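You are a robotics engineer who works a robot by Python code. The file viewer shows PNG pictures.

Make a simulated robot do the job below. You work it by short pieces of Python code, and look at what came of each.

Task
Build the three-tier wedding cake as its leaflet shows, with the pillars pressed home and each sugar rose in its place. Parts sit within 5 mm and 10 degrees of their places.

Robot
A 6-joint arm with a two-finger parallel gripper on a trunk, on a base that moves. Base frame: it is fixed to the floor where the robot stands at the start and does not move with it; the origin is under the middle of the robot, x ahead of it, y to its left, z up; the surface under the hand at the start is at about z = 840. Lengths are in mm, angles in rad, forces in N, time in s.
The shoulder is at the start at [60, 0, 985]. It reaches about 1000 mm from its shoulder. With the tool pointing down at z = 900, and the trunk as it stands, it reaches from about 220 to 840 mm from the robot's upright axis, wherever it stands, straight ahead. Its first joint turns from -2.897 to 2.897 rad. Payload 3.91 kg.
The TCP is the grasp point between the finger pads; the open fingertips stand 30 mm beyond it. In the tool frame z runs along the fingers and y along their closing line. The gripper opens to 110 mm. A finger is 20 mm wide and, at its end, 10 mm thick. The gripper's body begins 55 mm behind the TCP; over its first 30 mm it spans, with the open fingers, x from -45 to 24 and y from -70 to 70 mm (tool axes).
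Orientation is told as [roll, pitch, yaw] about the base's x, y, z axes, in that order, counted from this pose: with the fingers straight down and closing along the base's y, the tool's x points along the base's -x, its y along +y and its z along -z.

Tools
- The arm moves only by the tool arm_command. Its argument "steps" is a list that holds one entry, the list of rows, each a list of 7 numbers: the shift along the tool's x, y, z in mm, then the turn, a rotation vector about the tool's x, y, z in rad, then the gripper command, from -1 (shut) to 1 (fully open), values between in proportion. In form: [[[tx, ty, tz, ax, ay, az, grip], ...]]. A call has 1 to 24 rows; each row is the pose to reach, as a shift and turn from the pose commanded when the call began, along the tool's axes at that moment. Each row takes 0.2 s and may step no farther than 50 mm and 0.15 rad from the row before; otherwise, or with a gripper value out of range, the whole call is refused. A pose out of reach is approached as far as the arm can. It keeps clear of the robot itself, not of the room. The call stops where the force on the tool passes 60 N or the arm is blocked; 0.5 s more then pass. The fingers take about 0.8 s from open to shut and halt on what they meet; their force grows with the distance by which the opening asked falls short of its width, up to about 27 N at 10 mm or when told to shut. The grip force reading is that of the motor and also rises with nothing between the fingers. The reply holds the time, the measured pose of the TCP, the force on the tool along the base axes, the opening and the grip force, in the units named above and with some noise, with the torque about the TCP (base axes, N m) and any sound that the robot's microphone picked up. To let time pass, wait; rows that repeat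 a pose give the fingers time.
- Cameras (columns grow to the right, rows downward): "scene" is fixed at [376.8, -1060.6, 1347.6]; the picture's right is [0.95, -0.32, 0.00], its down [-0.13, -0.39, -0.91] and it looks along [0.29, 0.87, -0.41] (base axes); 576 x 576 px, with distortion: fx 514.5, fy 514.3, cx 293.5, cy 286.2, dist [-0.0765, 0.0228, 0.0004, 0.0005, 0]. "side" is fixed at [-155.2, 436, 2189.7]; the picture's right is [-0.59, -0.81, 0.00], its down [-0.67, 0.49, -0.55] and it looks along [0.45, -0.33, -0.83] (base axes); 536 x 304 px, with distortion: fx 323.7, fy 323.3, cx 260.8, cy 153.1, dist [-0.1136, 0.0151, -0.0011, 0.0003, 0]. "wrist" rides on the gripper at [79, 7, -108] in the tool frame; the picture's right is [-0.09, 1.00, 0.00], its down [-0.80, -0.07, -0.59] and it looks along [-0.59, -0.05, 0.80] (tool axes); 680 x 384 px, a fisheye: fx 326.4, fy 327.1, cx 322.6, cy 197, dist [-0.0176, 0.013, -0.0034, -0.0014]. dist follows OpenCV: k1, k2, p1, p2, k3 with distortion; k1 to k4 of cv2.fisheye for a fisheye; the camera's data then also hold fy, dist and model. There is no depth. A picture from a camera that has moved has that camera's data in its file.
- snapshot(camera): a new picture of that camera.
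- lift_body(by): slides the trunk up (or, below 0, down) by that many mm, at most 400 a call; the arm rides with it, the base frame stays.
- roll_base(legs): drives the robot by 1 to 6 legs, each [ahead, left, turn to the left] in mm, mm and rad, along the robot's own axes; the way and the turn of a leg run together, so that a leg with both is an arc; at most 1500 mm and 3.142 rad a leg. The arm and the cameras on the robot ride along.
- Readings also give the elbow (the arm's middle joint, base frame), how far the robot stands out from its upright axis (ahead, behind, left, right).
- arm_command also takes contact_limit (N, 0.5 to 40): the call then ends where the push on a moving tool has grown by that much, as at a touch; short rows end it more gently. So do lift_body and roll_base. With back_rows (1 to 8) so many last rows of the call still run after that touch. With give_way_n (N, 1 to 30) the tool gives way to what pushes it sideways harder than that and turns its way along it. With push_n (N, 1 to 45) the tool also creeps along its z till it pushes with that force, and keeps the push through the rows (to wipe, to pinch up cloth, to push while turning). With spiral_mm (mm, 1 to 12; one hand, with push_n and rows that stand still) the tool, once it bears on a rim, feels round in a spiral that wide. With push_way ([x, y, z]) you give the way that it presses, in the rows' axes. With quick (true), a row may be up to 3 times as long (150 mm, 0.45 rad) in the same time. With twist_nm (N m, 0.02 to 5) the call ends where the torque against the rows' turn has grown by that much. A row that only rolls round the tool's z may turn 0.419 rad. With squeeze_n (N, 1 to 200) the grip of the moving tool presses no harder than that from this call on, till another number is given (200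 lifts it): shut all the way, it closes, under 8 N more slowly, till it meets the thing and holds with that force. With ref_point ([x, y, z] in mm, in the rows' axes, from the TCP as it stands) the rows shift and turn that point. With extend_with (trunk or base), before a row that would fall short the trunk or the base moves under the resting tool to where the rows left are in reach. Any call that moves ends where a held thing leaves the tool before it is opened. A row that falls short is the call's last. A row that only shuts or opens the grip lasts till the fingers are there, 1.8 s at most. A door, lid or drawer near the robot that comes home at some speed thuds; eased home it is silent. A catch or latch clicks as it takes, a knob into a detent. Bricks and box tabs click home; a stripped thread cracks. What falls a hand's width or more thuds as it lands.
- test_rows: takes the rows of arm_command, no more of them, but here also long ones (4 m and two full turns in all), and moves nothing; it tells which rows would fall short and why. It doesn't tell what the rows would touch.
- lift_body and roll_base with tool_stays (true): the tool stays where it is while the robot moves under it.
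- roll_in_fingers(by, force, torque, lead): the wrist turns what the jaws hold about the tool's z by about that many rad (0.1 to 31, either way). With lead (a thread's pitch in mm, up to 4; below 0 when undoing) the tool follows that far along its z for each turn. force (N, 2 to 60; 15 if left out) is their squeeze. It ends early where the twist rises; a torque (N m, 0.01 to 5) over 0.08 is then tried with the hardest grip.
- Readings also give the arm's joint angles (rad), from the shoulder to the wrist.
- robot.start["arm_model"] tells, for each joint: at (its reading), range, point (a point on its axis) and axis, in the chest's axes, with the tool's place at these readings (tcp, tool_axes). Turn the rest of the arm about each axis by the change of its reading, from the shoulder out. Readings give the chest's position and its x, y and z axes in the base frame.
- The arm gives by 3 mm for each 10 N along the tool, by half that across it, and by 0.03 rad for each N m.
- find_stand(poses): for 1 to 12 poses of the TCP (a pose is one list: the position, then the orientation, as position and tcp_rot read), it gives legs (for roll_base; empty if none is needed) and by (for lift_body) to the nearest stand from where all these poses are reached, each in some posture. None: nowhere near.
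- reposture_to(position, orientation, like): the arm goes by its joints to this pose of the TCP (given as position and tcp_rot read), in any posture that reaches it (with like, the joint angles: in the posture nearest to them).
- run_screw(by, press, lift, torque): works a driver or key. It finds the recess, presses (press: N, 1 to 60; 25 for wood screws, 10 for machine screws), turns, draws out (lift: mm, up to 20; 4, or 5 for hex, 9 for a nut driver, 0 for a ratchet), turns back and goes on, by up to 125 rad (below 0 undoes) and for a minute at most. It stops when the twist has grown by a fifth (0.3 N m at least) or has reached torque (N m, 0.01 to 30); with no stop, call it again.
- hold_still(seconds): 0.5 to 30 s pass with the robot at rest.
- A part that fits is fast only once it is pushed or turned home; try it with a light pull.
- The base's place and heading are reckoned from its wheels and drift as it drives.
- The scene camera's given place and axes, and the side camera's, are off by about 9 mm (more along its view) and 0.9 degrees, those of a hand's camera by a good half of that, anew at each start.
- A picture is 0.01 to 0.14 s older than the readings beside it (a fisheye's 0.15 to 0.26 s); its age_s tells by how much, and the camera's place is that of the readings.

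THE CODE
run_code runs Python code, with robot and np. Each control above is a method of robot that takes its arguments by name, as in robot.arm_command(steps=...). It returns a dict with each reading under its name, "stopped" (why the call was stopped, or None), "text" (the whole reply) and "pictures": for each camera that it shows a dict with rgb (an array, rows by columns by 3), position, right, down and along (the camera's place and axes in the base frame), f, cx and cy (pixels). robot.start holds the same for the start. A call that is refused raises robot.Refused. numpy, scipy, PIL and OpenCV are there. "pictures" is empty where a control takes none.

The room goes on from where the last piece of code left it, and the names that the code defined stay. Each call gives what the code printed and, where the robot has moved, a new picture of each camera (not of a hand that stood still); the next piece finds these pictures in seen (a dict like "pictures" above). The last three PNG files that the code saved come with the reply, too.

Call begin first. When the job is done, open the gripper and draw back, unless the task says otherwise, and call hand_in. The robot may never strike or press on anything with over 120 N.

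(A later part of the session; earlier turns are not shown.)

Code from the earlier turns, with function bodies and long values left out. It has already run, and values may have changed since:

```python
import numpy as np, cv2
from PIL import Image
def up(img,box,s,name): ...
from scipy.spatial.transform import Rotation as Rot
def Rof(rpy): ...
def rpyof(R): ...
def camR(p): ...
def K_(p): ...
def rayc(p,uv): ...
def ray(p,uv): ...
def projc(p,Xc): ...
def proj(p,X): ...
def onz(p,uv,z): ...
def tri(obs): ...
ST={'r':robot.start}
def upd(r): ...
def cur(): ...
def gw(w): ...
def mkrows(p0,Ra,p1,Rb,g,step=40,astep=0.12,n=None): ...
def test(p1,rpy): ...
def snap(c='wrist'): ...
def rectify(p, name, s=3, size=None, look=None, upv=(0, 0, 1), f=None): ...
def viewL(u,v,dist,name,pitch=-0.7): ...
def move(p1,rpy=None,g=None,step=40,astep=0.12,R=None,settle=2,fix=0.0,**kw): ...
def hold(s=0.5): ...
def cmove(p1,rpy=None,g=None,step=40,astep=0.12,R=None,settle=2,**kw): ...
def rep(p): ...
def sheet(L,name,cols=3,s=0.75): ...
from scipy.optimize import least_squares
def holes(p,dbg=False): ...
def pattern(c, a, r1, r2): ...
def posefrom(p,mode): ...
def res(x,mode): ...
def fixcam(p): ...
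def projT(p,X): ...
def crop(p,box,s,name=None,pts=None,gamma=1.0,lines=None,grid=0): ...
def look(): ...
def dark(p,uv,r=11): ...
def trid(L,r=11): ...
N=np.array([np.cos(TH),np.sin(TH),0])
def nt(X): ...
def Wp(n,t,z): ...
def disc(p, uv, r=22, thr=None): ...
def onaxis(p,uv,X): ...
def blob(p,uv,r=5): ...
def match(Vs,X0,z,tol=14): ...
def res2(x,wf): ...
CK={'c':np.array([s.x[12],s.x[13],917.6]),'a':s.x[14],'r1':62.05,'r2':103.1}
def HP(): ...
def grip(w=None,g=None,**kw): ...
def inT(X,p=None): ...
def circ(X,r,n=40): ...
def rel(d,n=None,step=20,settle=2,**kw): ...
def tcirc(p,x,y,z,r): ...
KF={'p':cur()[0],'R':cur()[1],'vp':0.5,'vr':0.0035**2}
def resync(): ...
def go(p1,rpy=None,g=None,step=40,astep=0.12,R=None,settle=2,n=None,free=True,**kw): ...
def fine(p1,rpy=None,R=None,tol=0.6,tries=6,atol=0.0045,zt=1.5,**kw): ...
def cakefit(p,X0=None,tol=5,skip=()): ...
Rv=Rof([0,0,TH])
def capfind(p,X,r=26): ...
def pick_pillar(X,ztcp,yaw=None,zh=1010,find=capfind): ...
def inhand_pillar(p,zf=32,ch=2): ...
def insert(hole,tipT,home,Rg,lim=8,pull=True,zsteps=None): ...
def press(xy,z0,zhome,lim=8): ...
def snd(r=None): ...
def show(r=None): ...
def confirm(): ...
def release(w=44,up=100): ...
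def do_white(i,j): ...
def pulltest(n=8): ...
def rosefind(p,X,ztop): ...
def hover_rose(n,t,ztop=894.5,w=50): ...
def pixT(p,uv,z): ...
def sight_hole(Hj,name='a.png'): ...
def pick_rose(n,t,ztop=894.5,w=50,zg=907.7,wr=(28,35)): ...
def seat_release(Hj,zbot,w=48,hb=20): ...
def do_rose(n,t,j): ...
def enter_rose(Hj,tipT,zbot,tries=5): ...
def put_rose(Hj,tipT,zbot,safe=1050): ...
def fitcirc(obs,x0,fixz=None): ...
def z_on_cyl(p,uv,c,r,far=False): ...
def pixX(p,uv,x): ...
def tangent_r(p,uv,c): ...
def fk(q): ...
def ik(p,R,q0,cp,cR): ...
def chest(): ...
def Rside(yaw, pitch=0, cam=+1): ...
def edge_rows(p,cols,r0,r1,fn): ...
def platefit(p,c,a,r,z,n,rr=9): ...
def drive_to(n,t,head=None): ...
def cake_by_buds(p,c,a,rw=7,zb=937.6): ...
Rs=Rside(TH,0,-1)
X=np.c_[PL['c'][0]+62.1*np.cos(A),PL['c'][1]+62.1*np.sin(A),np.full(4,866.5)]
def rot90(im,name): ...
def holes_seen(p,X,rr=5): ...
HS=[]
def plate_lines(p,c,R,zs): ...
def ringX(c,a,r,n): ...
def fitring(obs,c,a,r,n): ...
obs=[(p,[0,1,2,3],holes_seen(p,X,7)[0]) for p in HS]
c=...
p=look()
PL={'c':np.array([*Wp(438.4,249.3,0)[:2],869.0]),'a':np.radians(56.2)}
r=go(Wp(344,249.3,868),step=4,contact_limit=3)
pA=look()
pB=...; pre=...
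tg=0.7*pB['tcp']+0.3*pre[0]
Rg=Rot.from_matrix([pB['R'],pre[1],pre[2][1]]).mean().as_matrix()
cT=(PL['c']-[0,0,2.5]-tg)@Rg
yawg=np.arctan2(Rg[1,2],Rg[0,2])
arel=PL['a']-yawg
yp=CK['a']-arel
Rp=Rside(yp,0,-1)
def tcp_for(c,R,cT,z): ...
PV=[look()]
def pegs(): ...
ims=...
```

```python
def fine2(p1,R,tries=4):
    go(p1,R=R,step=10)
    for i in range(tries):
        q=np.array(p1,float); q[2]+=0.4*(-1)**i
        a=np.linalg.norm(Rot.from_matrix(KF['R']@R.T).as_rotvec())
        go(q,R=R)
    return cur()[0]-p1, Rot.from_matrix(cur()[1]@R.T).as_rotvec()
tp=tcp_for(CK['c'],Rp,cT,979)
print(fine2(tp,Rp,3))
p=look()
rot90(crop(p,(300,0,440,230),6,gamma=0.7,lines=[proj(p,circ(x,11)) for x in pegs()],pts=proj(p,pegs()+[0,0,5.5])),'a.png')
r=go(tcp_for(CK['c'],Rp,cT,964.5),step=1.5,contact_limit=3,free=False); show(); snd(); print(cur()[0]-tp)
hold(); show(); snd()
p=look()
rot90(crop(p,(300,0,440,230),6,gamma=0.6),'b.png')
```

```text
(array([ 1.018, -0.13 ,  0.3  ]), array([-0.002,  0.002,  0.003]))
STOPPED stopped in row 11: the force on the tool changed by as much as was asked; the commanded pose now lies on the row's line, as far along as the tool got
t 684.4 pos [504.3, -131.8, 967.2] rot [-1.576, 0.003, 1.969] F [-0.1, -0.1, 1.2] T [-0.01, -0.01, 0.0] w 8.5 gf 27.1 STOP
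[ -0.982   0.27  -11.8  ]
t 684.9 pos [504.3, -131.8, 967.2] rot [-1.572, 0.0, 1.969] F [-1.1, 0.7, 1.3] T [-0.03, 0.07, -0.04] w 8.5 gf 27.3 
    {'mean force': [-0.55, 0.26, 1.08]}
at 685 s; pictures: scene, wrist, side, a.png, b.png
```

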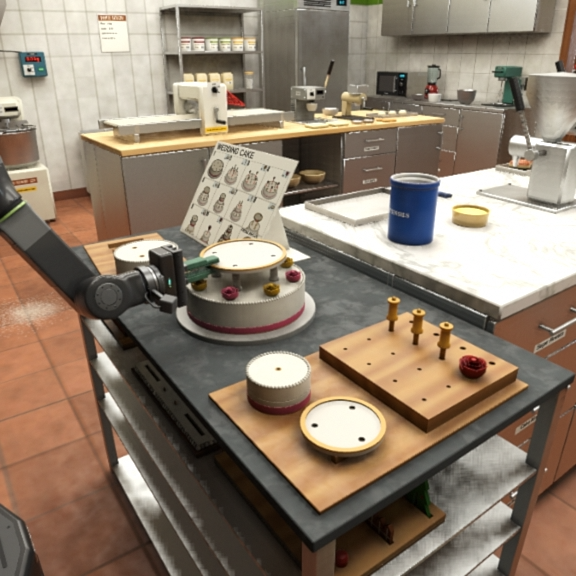

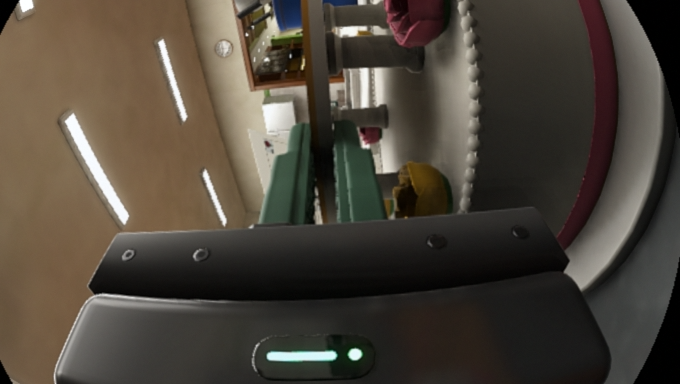

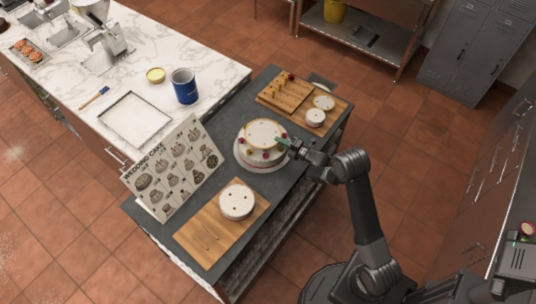

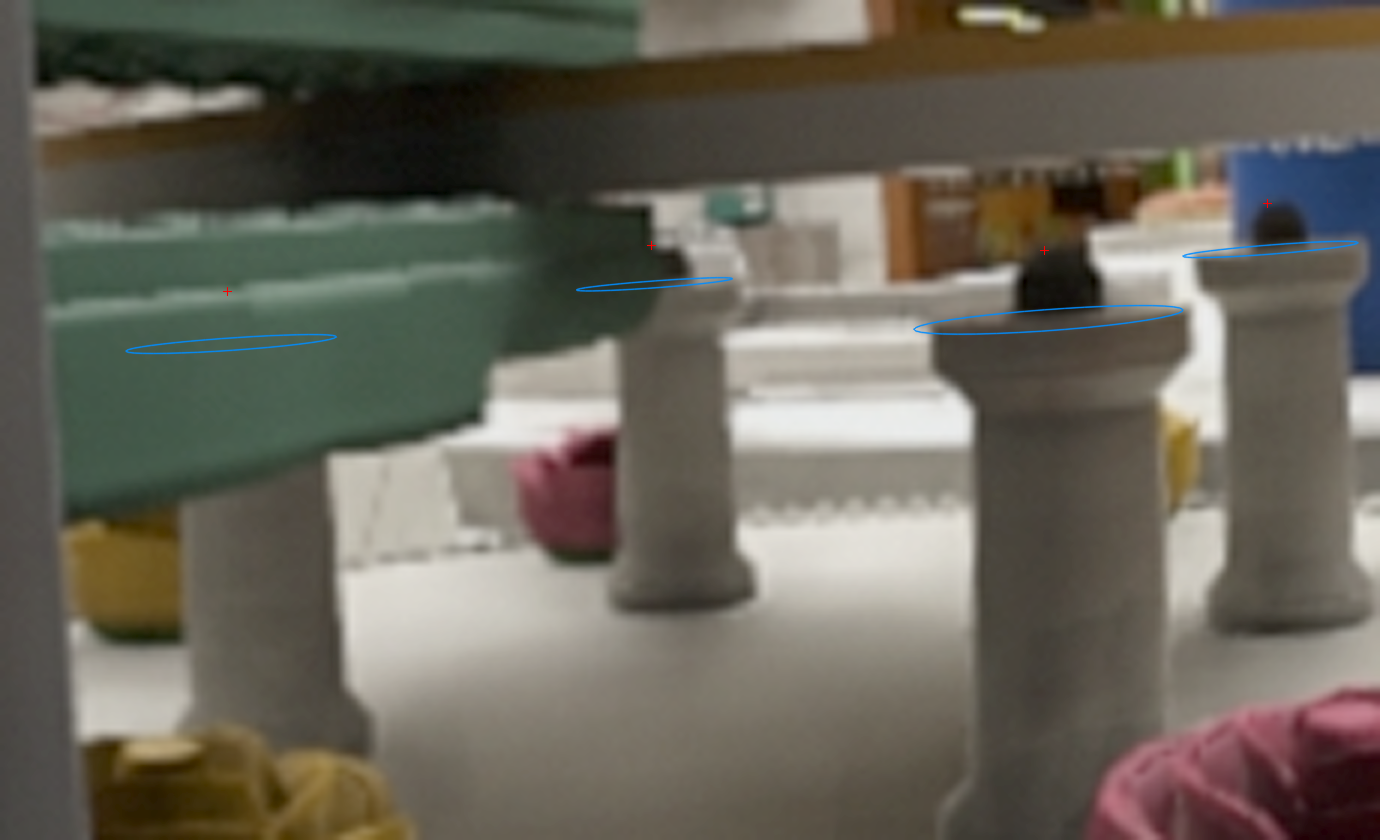

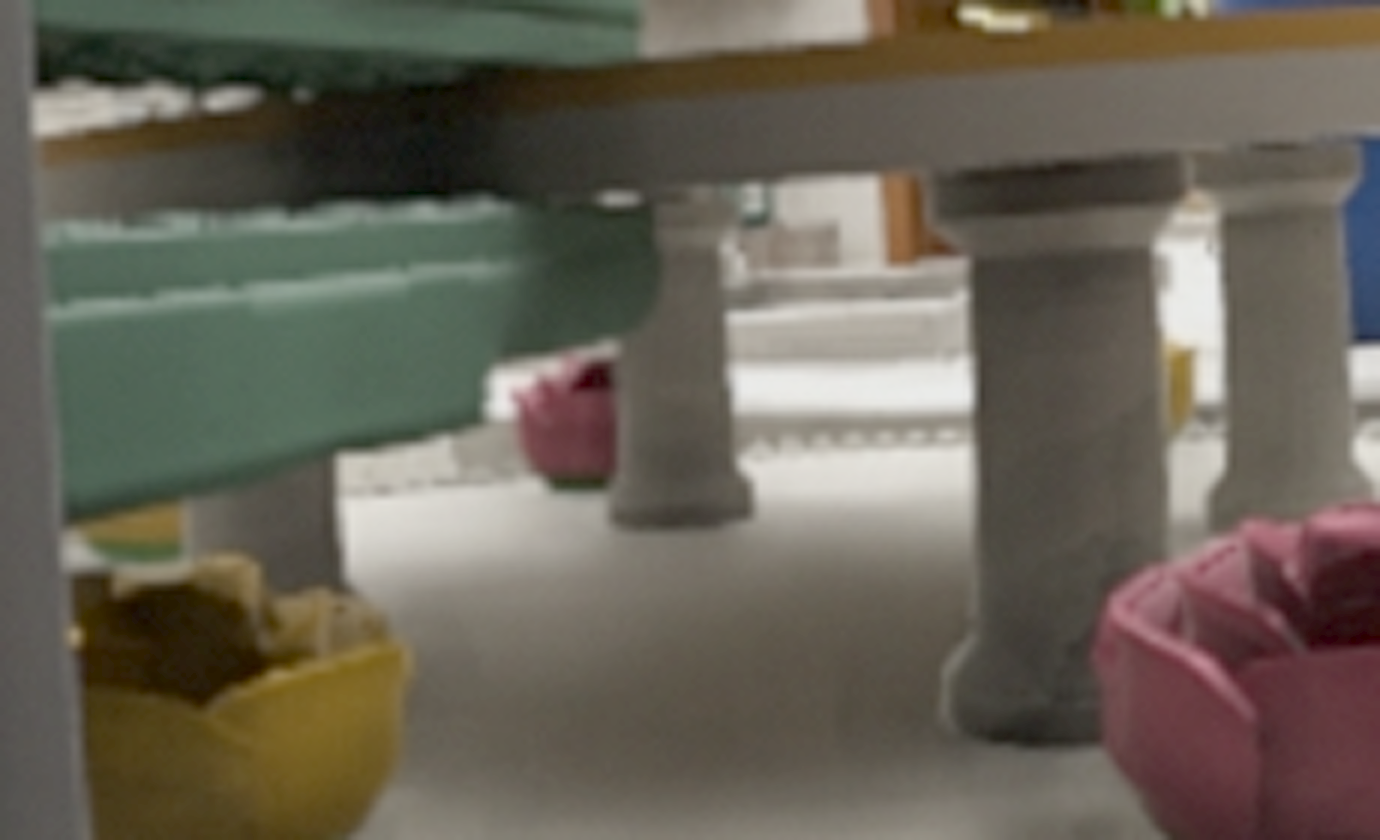

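```python
grip(16); show(); snd(); resync()
r=go(KF['p']-KF['R'][:,2]*60,step=6,contact_limit=3); show(); snd()
p=look(); rot90(crop(p,(280,0,440,230),5,gamma=0.6),'a.png')
go(KF['p']+[0,0,140]); p=look(); PV.append(p)
X=pegs()+[0,0,6.3]
rot90(crop(p,(380,0,580,230),5,gamma=1.0,pts=proj(p,X)),'b.png')
```

```text
t 686.2 pos [504.6, -132.3, 967.0] rot [-1.573, 0.001, 1.97] F [0.6, -0.1, -1.2] T [-0.02, 0.02, 0.01] w 16.7 gf 0.0 
    {'mean force': [-0.41, 0.3, 0.35]}
t 689.3 pos [449.7, -155.6, 969.4] rot [-1.573, 0.001, 1.97] F [0.0, 0.3, 0.6] T [-0.03, -0.02, 0.02] w 16.7 gf 0.0 
    {'mean force': [-0.19, 0.02, 0.25]}
at 692 s; pictures: scene, wrist, side, a.png, b.png
```

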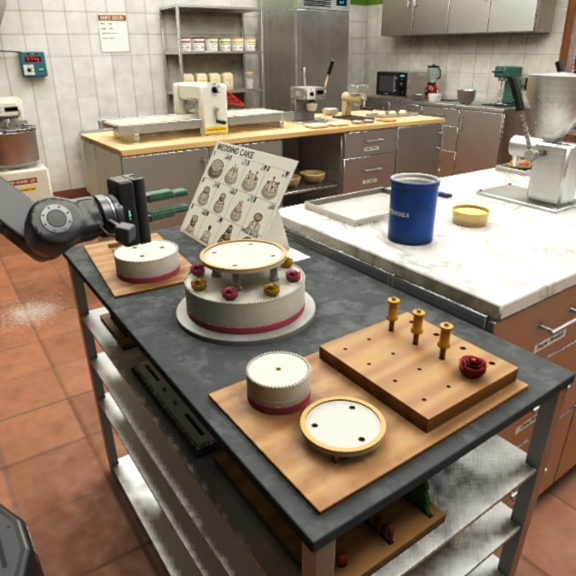

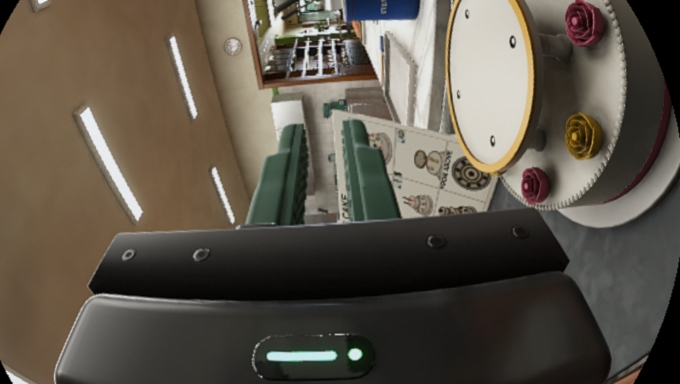

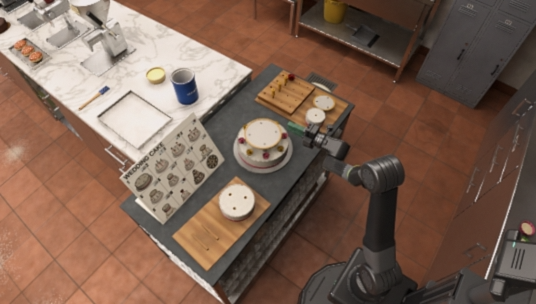

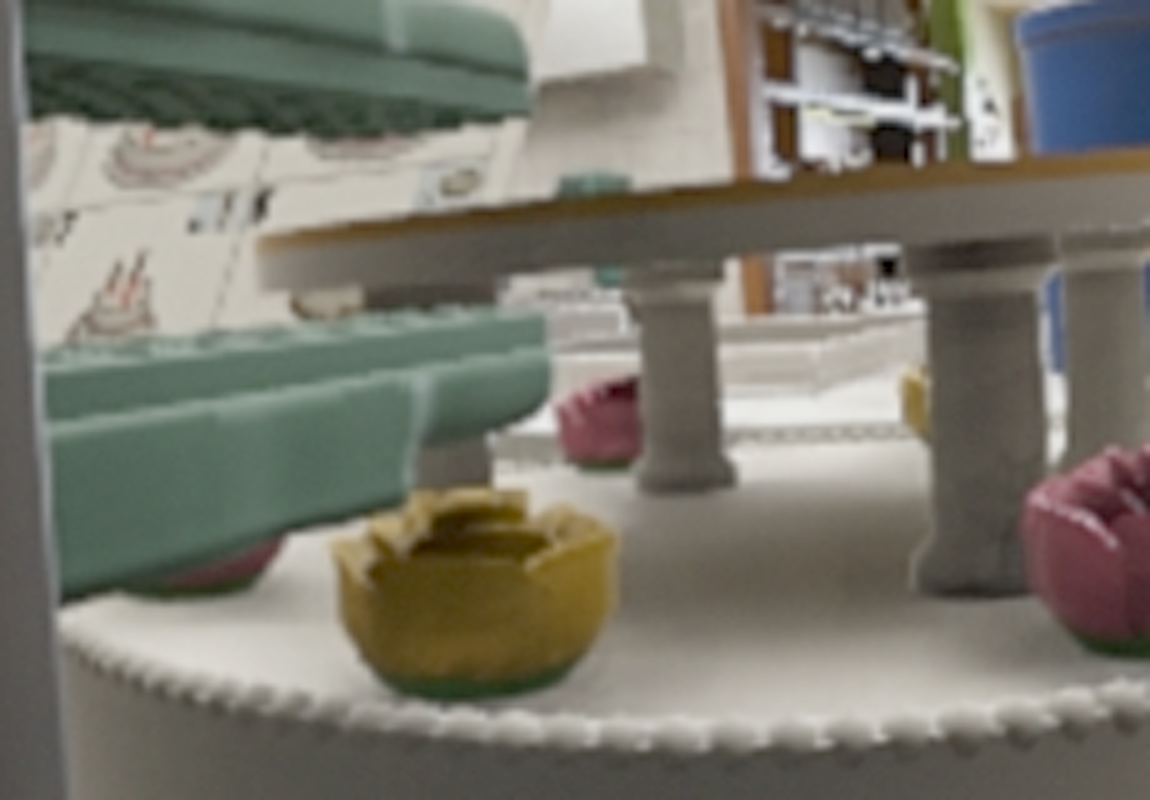

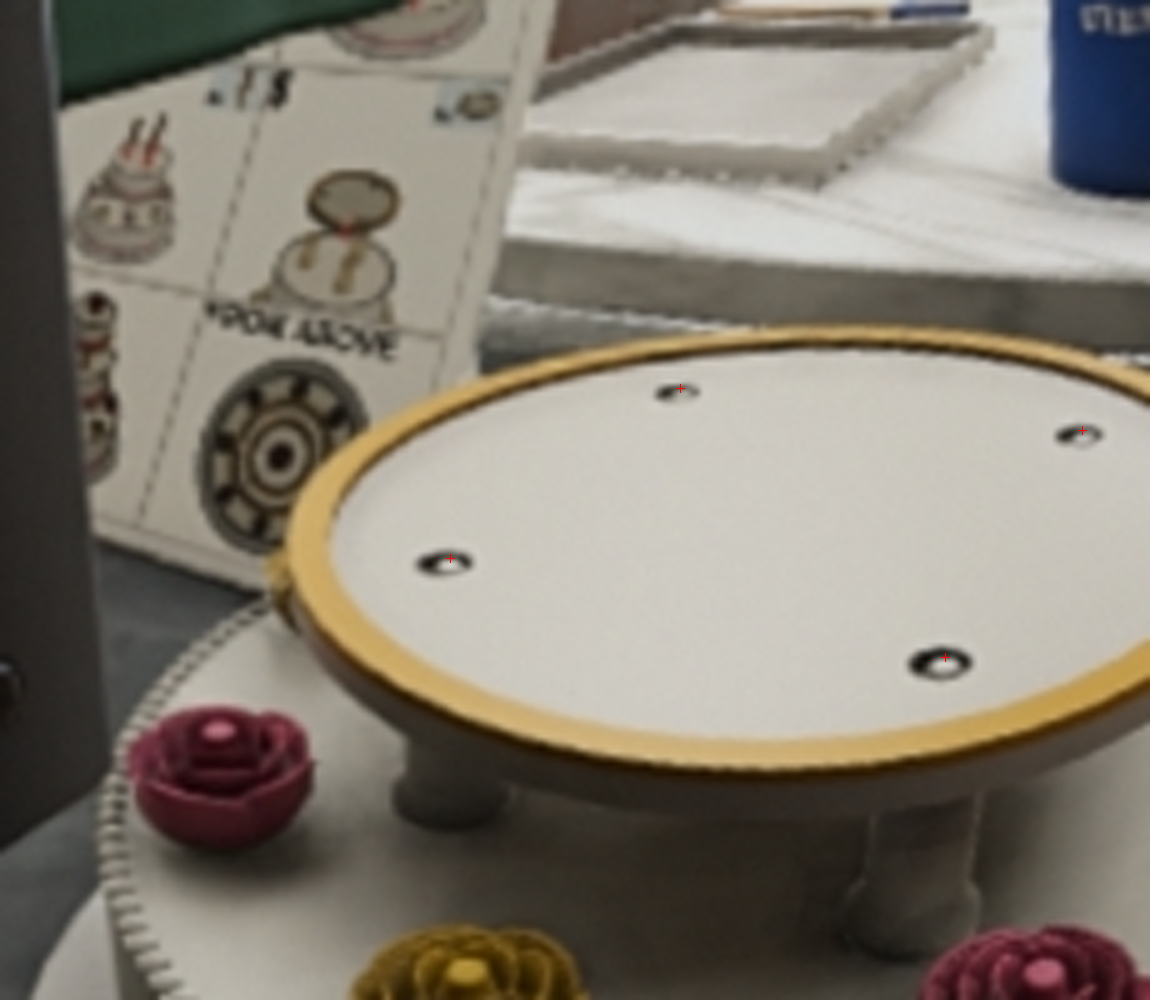

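```python
def repost(p,R,seed):
    cp,cR=chest(); qq,e=ik(np.asarray(p,float),R,seed,cp,cR); print('ik',qq,round(e,2))
    r=upd(robot.reposture_to(position=[float(v) for v in p],orientation=rpyof(R).tolist(),like=qq.tolist())); show(); print(r['joint angles']); resync()
go(Wp(300,-60,1150),R=Rs)
repost(Wp(320,20,1160),Rv,[0,0.4,0,1.3,0,1.5,0])
go(Wp(365,52,1040),R=Rv,g=1.0); p=look(); MT=[p]
e=edge_rows(p,[290,320,350],30,70,lambda v:v[:,0]-v[:,2]); print('board',e.tolist(),nt(onz(p,e,844.5)))
go(Wp(430,52,1040),R=Rv); p=look(); MT.append(p)
h=holes(p); Y=onz(p,h[:,:2],902.5); Y=Y[np.linalg.norm(Y-Wp(443,52,902.5),axis=1)<55]; print(nt(Y))
mc=Y.mean(0); print(nt(mc),np.linalg.norm(Y-mc,axis=1),np.degrees(np.arctan2(*(Y-mc)[:,1::-1].T)))
crop(MT[0],(200,0,460,200),5,'a.png',grid=10,pts=e);
```

```text
ik [-0.142  0.474  0.     1.028 -0.     1.639  0.156] 0.0
t 698.3 pos [299.1, 114.0, 1160.0] rot [0.001, 0.002, 0.308] F [-0.1, 1.2, -0.6] T [-0.02, 0.0, -0.01] w 16.7 gf 0.0 
[-0.141, 0.473, 0.0, 1.028, 0.002, 1.641, 0.154]
board [[290.0, 50.75], [320.0, 47.131578947368425], [350.0, 55.574074074074076]] [[353.053  24.668 844.5  ]
 [352.507  52.757 844.5  ]
 [362.966  79.957 844.5  ]]
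[[418.364  20.018 902.5  ]
 [424.535  89.274 902.5  ]
 [481.377  49.212 902.5  ]]
[441.425  52.835 902.5  ] [40.11  40.163 40.115] [-107.709  132.256   12.207]
at 702 s; pictures: scene, wrist, side, a.png
```

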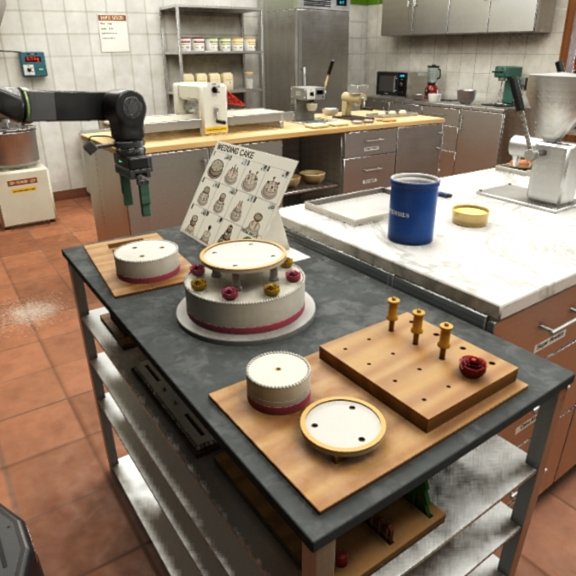

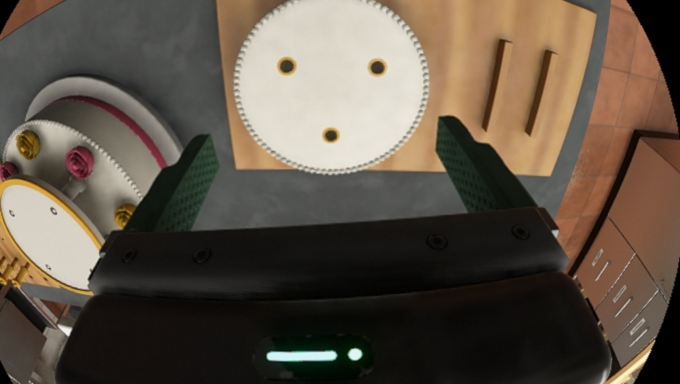

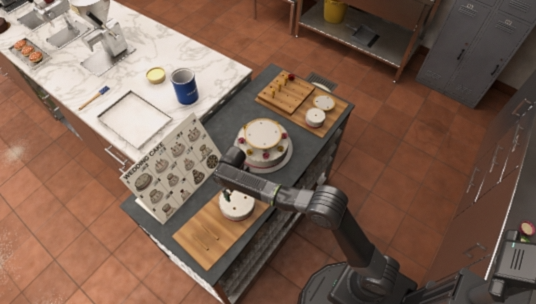

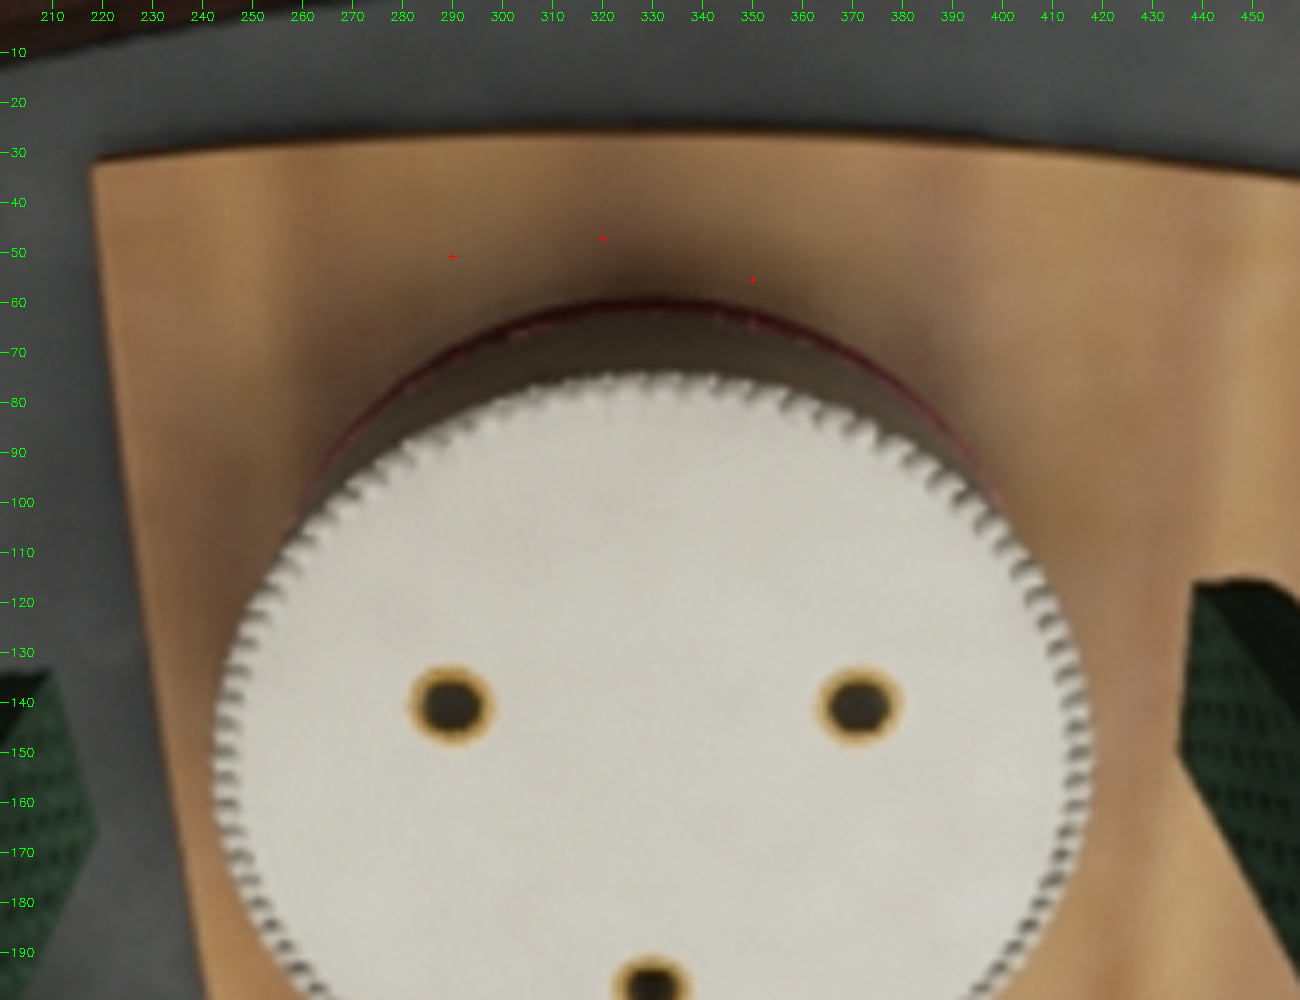

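```python
print('board edge',nt(onz(MT[0],[(325,26.5)],844.5)),'tier foot',nt(onz(MT[0],[(330,59)],844.5)),'holes',nt(onz(MT[0],[(290,141),(371.3,141)],902.5)))
go(Wp(530,52.8,990),R=Rv,g=gw(80))
fine(Wp(530,52.8,950),R=Rv,tol=1.5,tries=2)
r=go(Wp(530,52.8,883),step=8,contact_limit=3); show()
if not r['stopped']:
    for n_ in (510,490,465):
        r=go(Wp(n_,52.8,883),step=3,contact_limit=8,free=False); show(); snd()
        if r['stopped']: break
    print(nt(cur()[0]))
    p=look(); h=holes(p); print(nt(onz(p,h[:,:2],902.5)))
```

```text
board edge [[333.017  59.101 844.5  ]] tier foot [[364.966  61.013 844.5  ]] holes [[419.584  21.008 902.5  ]
 [425.692  90.352 902.5  ]]
t 708.3 pos [489.4, 209.6, 883.1] rot [0.001, -0.004, 0.297] F [0.7, 0.2, 0.9] T [-0.01, 0.0, 0.03] w 79.8 gf 0.1 
t 710.3 pos [470.2, 203.0, 884.0] rot [0.001, -0.002, 0.298] F [1.4, 1.1, 1.1] T [-0.04, 0.07, -0.03] w 79.8 gf 0.9 
    {'mean force': [2.27, 1.31, 0.16]}
t 712.4 pos [452.1, 196.1, 884.1] rot [-0.001, -0.002, 0.3] F [3.4, 0.4, 1.5] T [-0.03, 0.08, 0.01] w 79.7 gf 0.6 
    {'mean force': [2.93, 0.16, 0.49]}
t 714.8 pos [428.1, 188.3, 882.3] rot [-0.001, 0.0, 0.298] F [2.7, 1.3, 0.8] T [-0.07, 0.05, 0.0] w 79.7 gf 0.8 
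    {'mean force': [3.05, 1.18, 0.83]}
[464.809  51.762 882.3  ]
[]
at 715 s; pictures: scene, wrist, side
```

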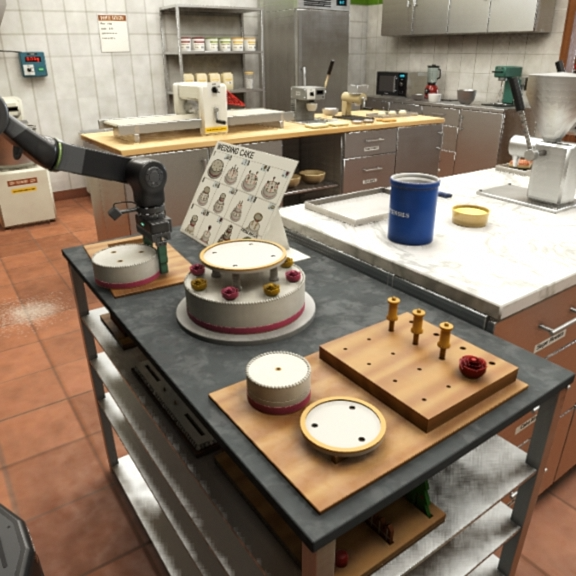

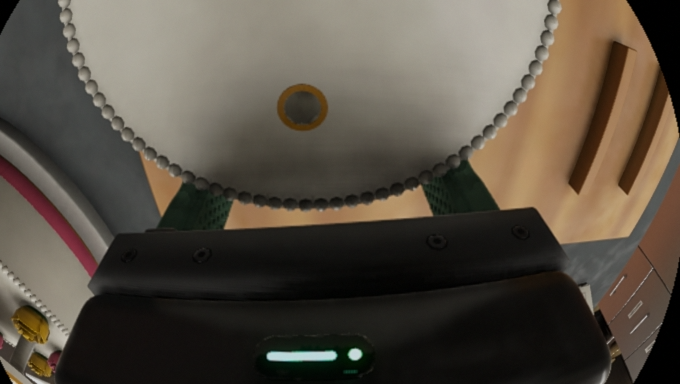

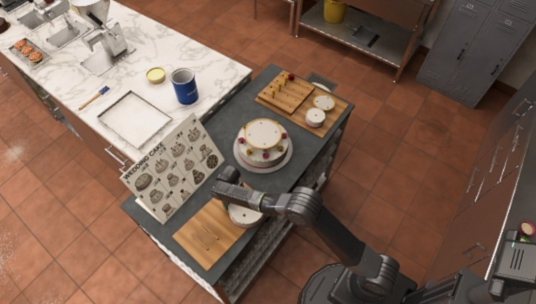

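```python
hY=nt(onz(p,[(302,107)],902.5))[0]; off=nt(p['tcp'])[0]-(hY[0]-40); print(hY,off)
r=go(Wp(349+off,52.8,883),step=3,contact_limit=8,free=False); show(); snd(); print(nt(cur()[0]))
go(KF['p']+6*N,step=3); resync()
go(KF['p']+[0,0,150],step=20)
go(Wp(345,52,1040),R=Rv,g=1.0); p=look(); MT.append(p)
h=holes(p); Y=onz(p,h[:,:2],902.5); Y=Y[np.linalg.norm(Y-Wp(349,52,902.5),axis=1)<55]; print(nt(Y))
mc=Y.mean(0); print(nt(mc),np.linalg.norm(Y-mc,axis=1),np.degrees(np.arctan2(*(Y-mc)[:,1::-1].T)))
crop(p,(160,0,520,200),4,'a.png',grid=20,lines=[proj(p,[Wp(302,t,840) for t in range(-100,250,10)]),proj(p,[Wp(332.5+(t-52)*0.085,t,844.5) for t in range(-40,250,10)])]);
```

```text
[427.728  48.118 902.5  ] 77.08041174353991
t 718.5 pos [392.3, 176.3, 883.6] rot [0.001, -0.002, 0.298] F [2.1, 1.3, 1.2] T [-0.02, 0.04, -0.04] w 79.7 gf 1.0 
    {'mean force': [2.84, 1.12, 1.14]}
[427.059  51.008 883.6  ]
[[327.765  19.334 902.5  ]
 [334.098  88.868 902.5  ]
 [391.11   48.571 902.5  ]]
[350.991  52.258 902.5  ] [40.292 40.32  40.288] [-107.813  132.158   12.138]
at 723 s; pictures: scene, wrist, side, a.png
```

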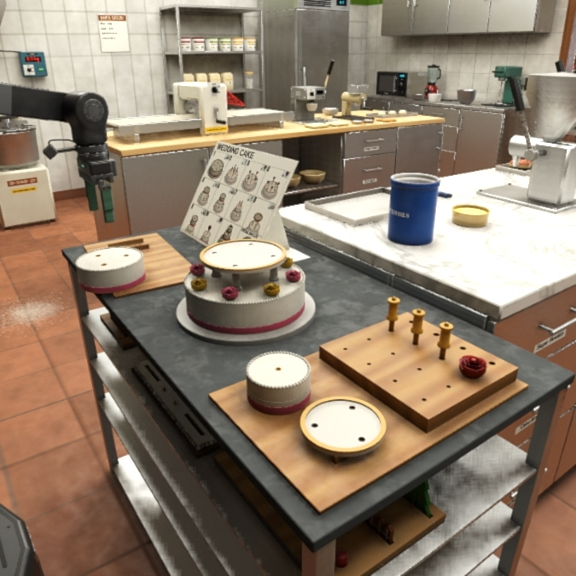

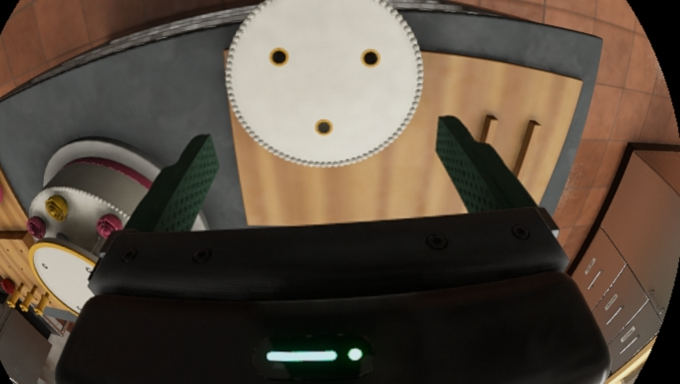

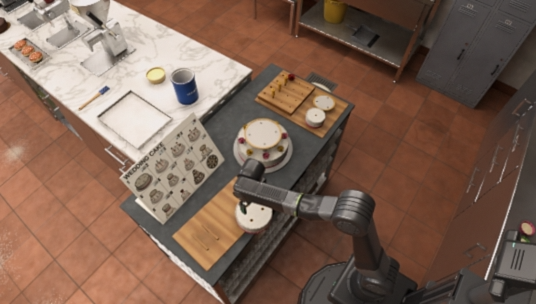

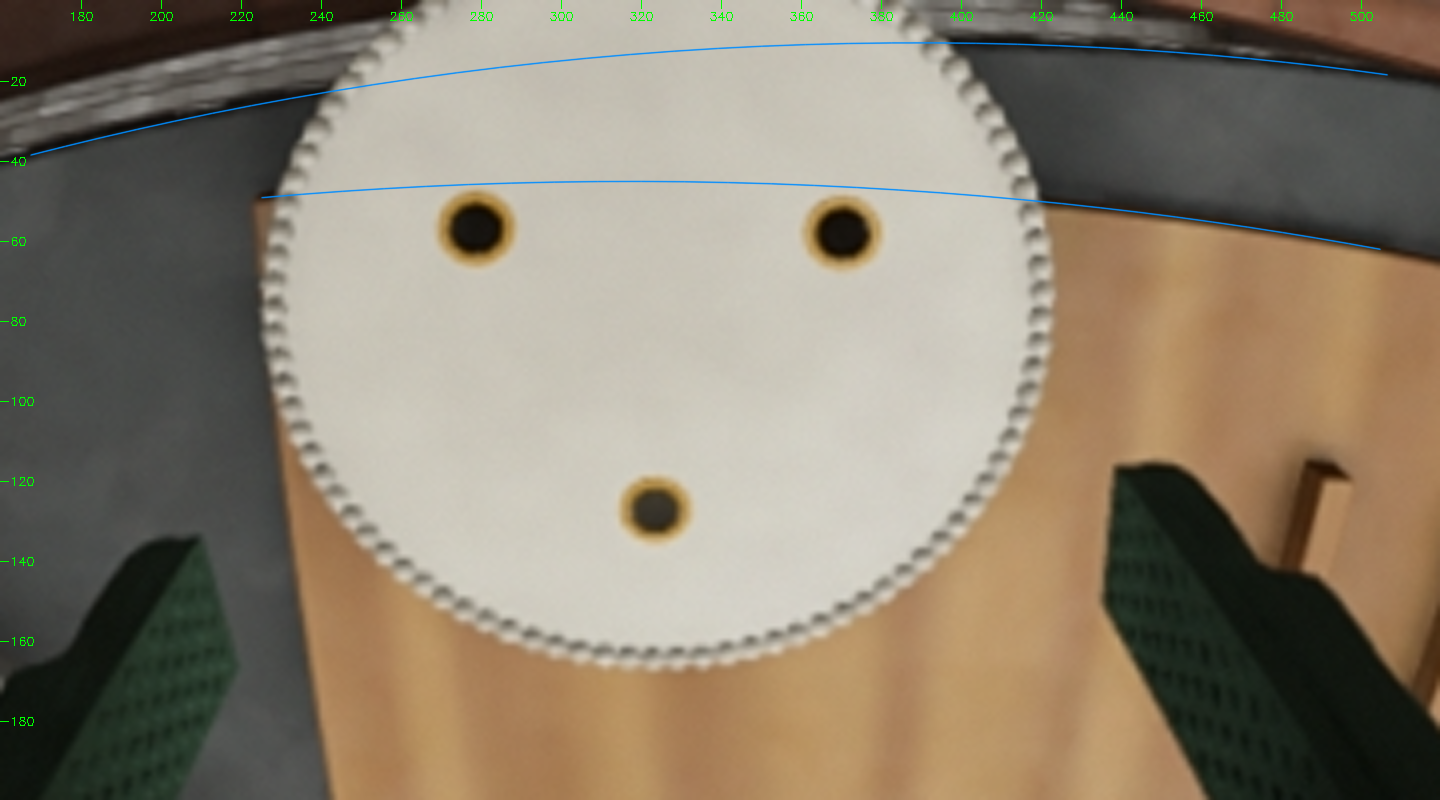

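```python
MD={'c':mc.copy(),'a':np.radians(12.17)}
go(Wp(300,52,1170),R=Rv)
repost(Wp(290,52,1130),Rs,[0,0.4,0,2.0,0,-0.9,-1.6])
go(Wp(255,45,1040),R=Rs,g=gw(20)); p=look()
X=ringX([*mc[:2],904],MD['a'],40,3); uv,Y=holes_seen(p,X,11)
c,a,e=fitring([(p,[0,1,2],uv)],X.mean(0),MD['a'],40,3); print(nt(c),np.degrees(a),e)
rot90(crop(p,(400,0,640,200),4,pts=np.r_[uv,proj(p,X)]),'a.png')
print(test(Wp(205,52,1000),rpyof(Rs)))
go(Wp(205,52,1000),g=gw(76)); 
print(test(Wp(215,52,876),rpyof(Rs)))
fine(Wp(215,52.3,876),R=Rs,tol=1.5,tries=2,step=20); show(); print(ST['r']['joint angles'])
p=look()
rot90(crop(p,(210,0,460,230),5,gamma=0.7,lines=plate_lines(p,mc,78,[846,904])),'b.png')
```

```text
ik [-0.349  0.225  0.     1.996  0.562 -0.732 -2.009] 0.0
t 728.7 pos [260.8, 136.6, 1130.4] rot [-1.571, -0.001, 1.878] F [0.1, 0.6, 0.0] T [0.01, -0.01, -0.02] w 109.4 gf 0.1 
[-0.347, 0.223, 0.0, 2.0, 0.553, -0.731, -2.0]
[349.194  51.091 904.003] 11.960564776833163 [-0.1  0.   0.  -0.   0.   0. ]
every row is in reach
every row is in reach
t 735.9 pos [189.6, 113.4, 875.8] rot [-1.57, 0.005, 1.87] F [0.9, 0.8, 0.4] T [0.0, -0.02, -0.03] w 76.1 gf 0.0 
[-0.485, 1.152, 0.0, 2.234, 0.517, -1.785, -1.456]
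at 736 s; pictures: scene, wrist, side, a.png, b.png
```

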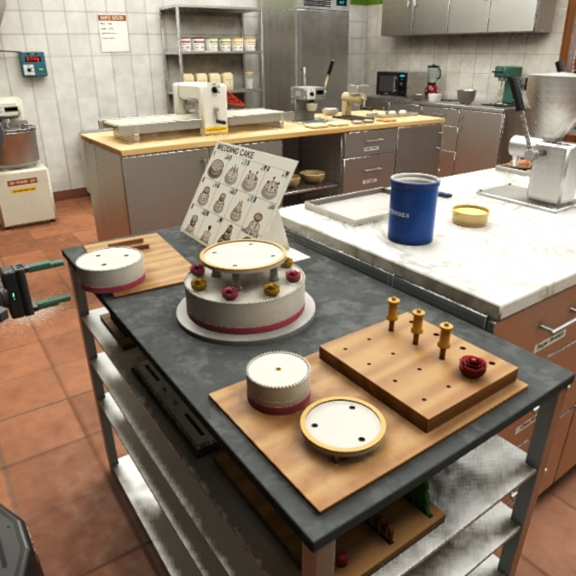

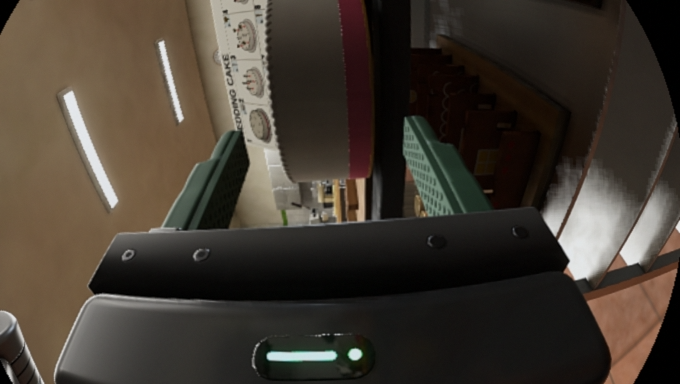

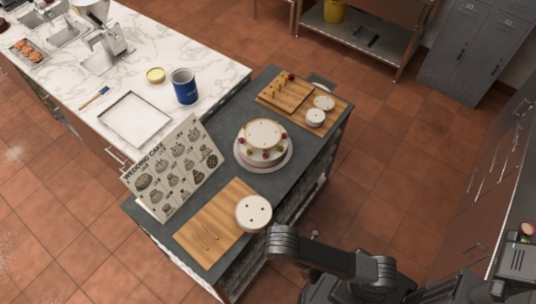

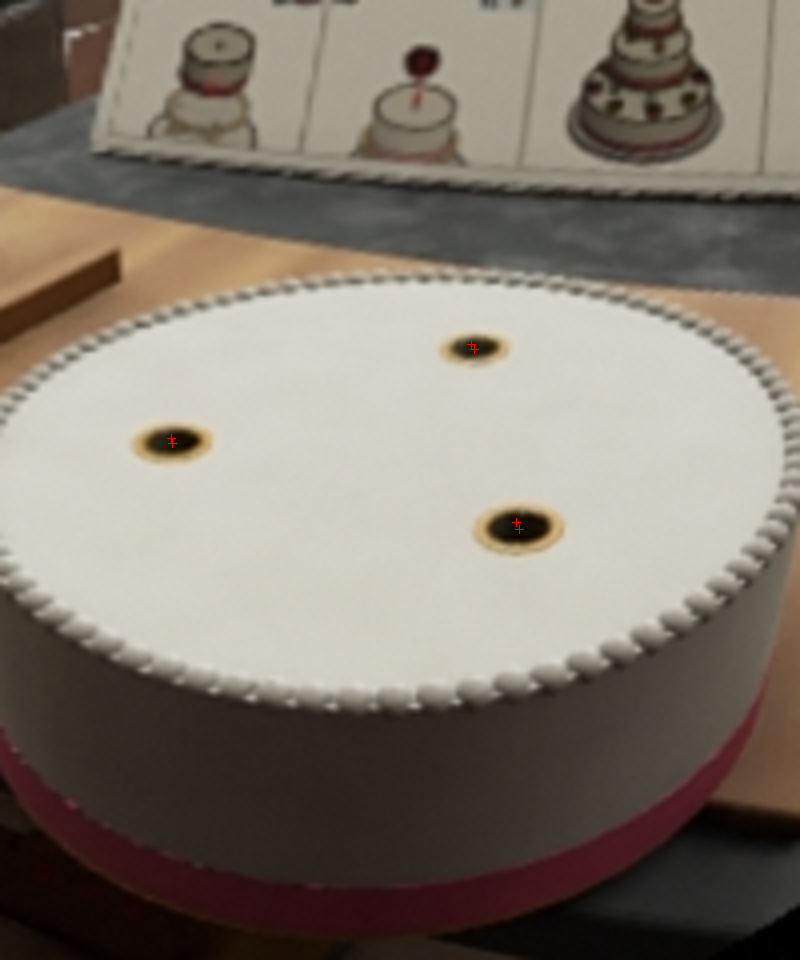

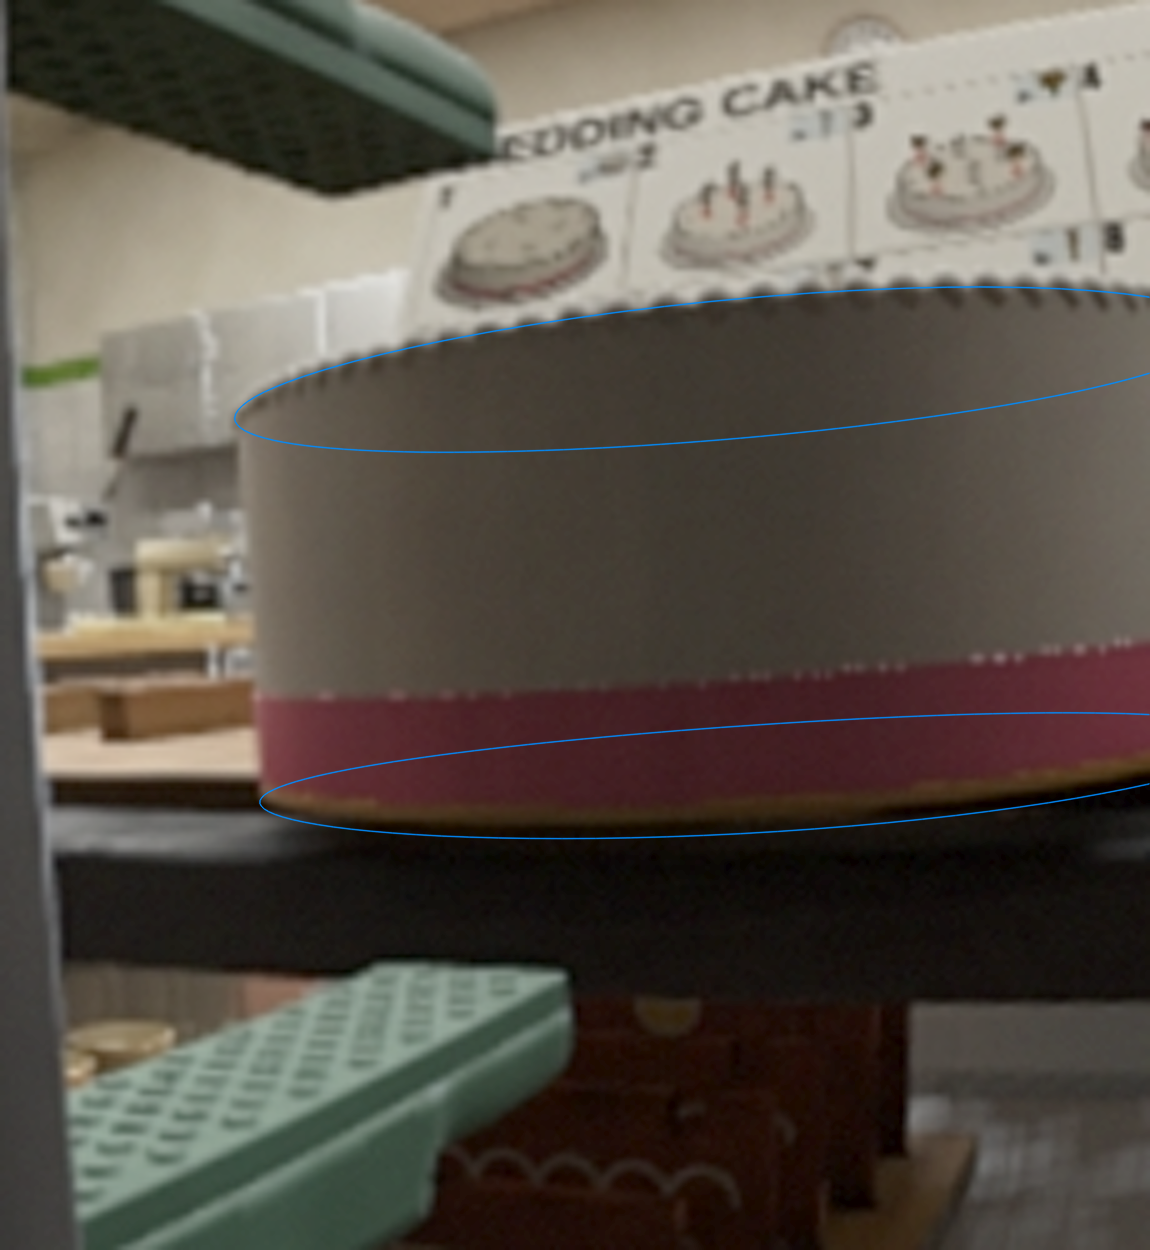

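```python
r=go(Wp(264.5,51.6,876),step=5,contact_limit=3); show(); print(nt(cur()[0]))
assert not r['stopped']
go(Wp(265,51.6,876.3),R=Rs,contact_limit=3); print(nt(cur()[0]))
pA=look(); pre=(KF['p'].copy(),KF['R'].copy(),cur())
grip(62); grip(g=-1,squeeze_n=24); show(); hold(); show(); snd()
pB=look()
go(KF['p']+[0,0,12],step=2,free=False); show(); snd(); hold(1); show(); snd()
pC=look()
ims=[np.rot90(crop(p,(230,0,430,230),2.6,gamma=0.6),-1) for p in (pA,pB,pC)]
Image.fromarray(np.hstack(ims)).save('a.png')
crop(snap('scene'),(30,220,200,330),7,'b.png',gamma=0.8);
```

```text
t 739.0 pos [237.5, 130.4, 875.5] rot [-1.571, 0.005, 1.87] F [-0.8, 0.3, -1.0] T [0.0, 0.0, 0.01] w 76.1 gf 0.0 
[265.616  53.466 875.5  ]
[263.628  51.469 875.4  ]
t 741.9 pos [237.9, 128.1, 875.1] rot [-1.576, 0.001, 1.878] F [1.8, 0.0, 0.9] T [0.05, -0.12, -0.01] w 55.5 gf 25.1 
t 742.4 pos [237.8, 128.1, 875.1] rot [-1.576, 0.001, 1.878] F [1.2, 0.5, 0.1] T [0.07, -0.1, -0.02] w 55.5 gf 24.7 
    {'mean force': [1.13, -0.09, -0.23]}
t 744.9 pos [236.8, 126.9, 887.3] rot [-1.568, -0.006, 1.881] F [0.8, 0.4, -7.2] T [-0.19, 0.56, -0.01] w 55.5 gf 24.7 
    {'mean force': [0.0, 0.18, -6.26]}
t 745.9 pos [236.8, 126.9, 887.2] rot [-1.568, -0.006, 1.881] F [-0.5, 0.2, -7.7] T [-0.16, 0.56, -0.04] w 55.5 gf 24.7 
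    {'mean force': [-0.13, 0.16, -7.15]}
at 746 s; pictures: scene, wrist, side, a.png, b.png
```

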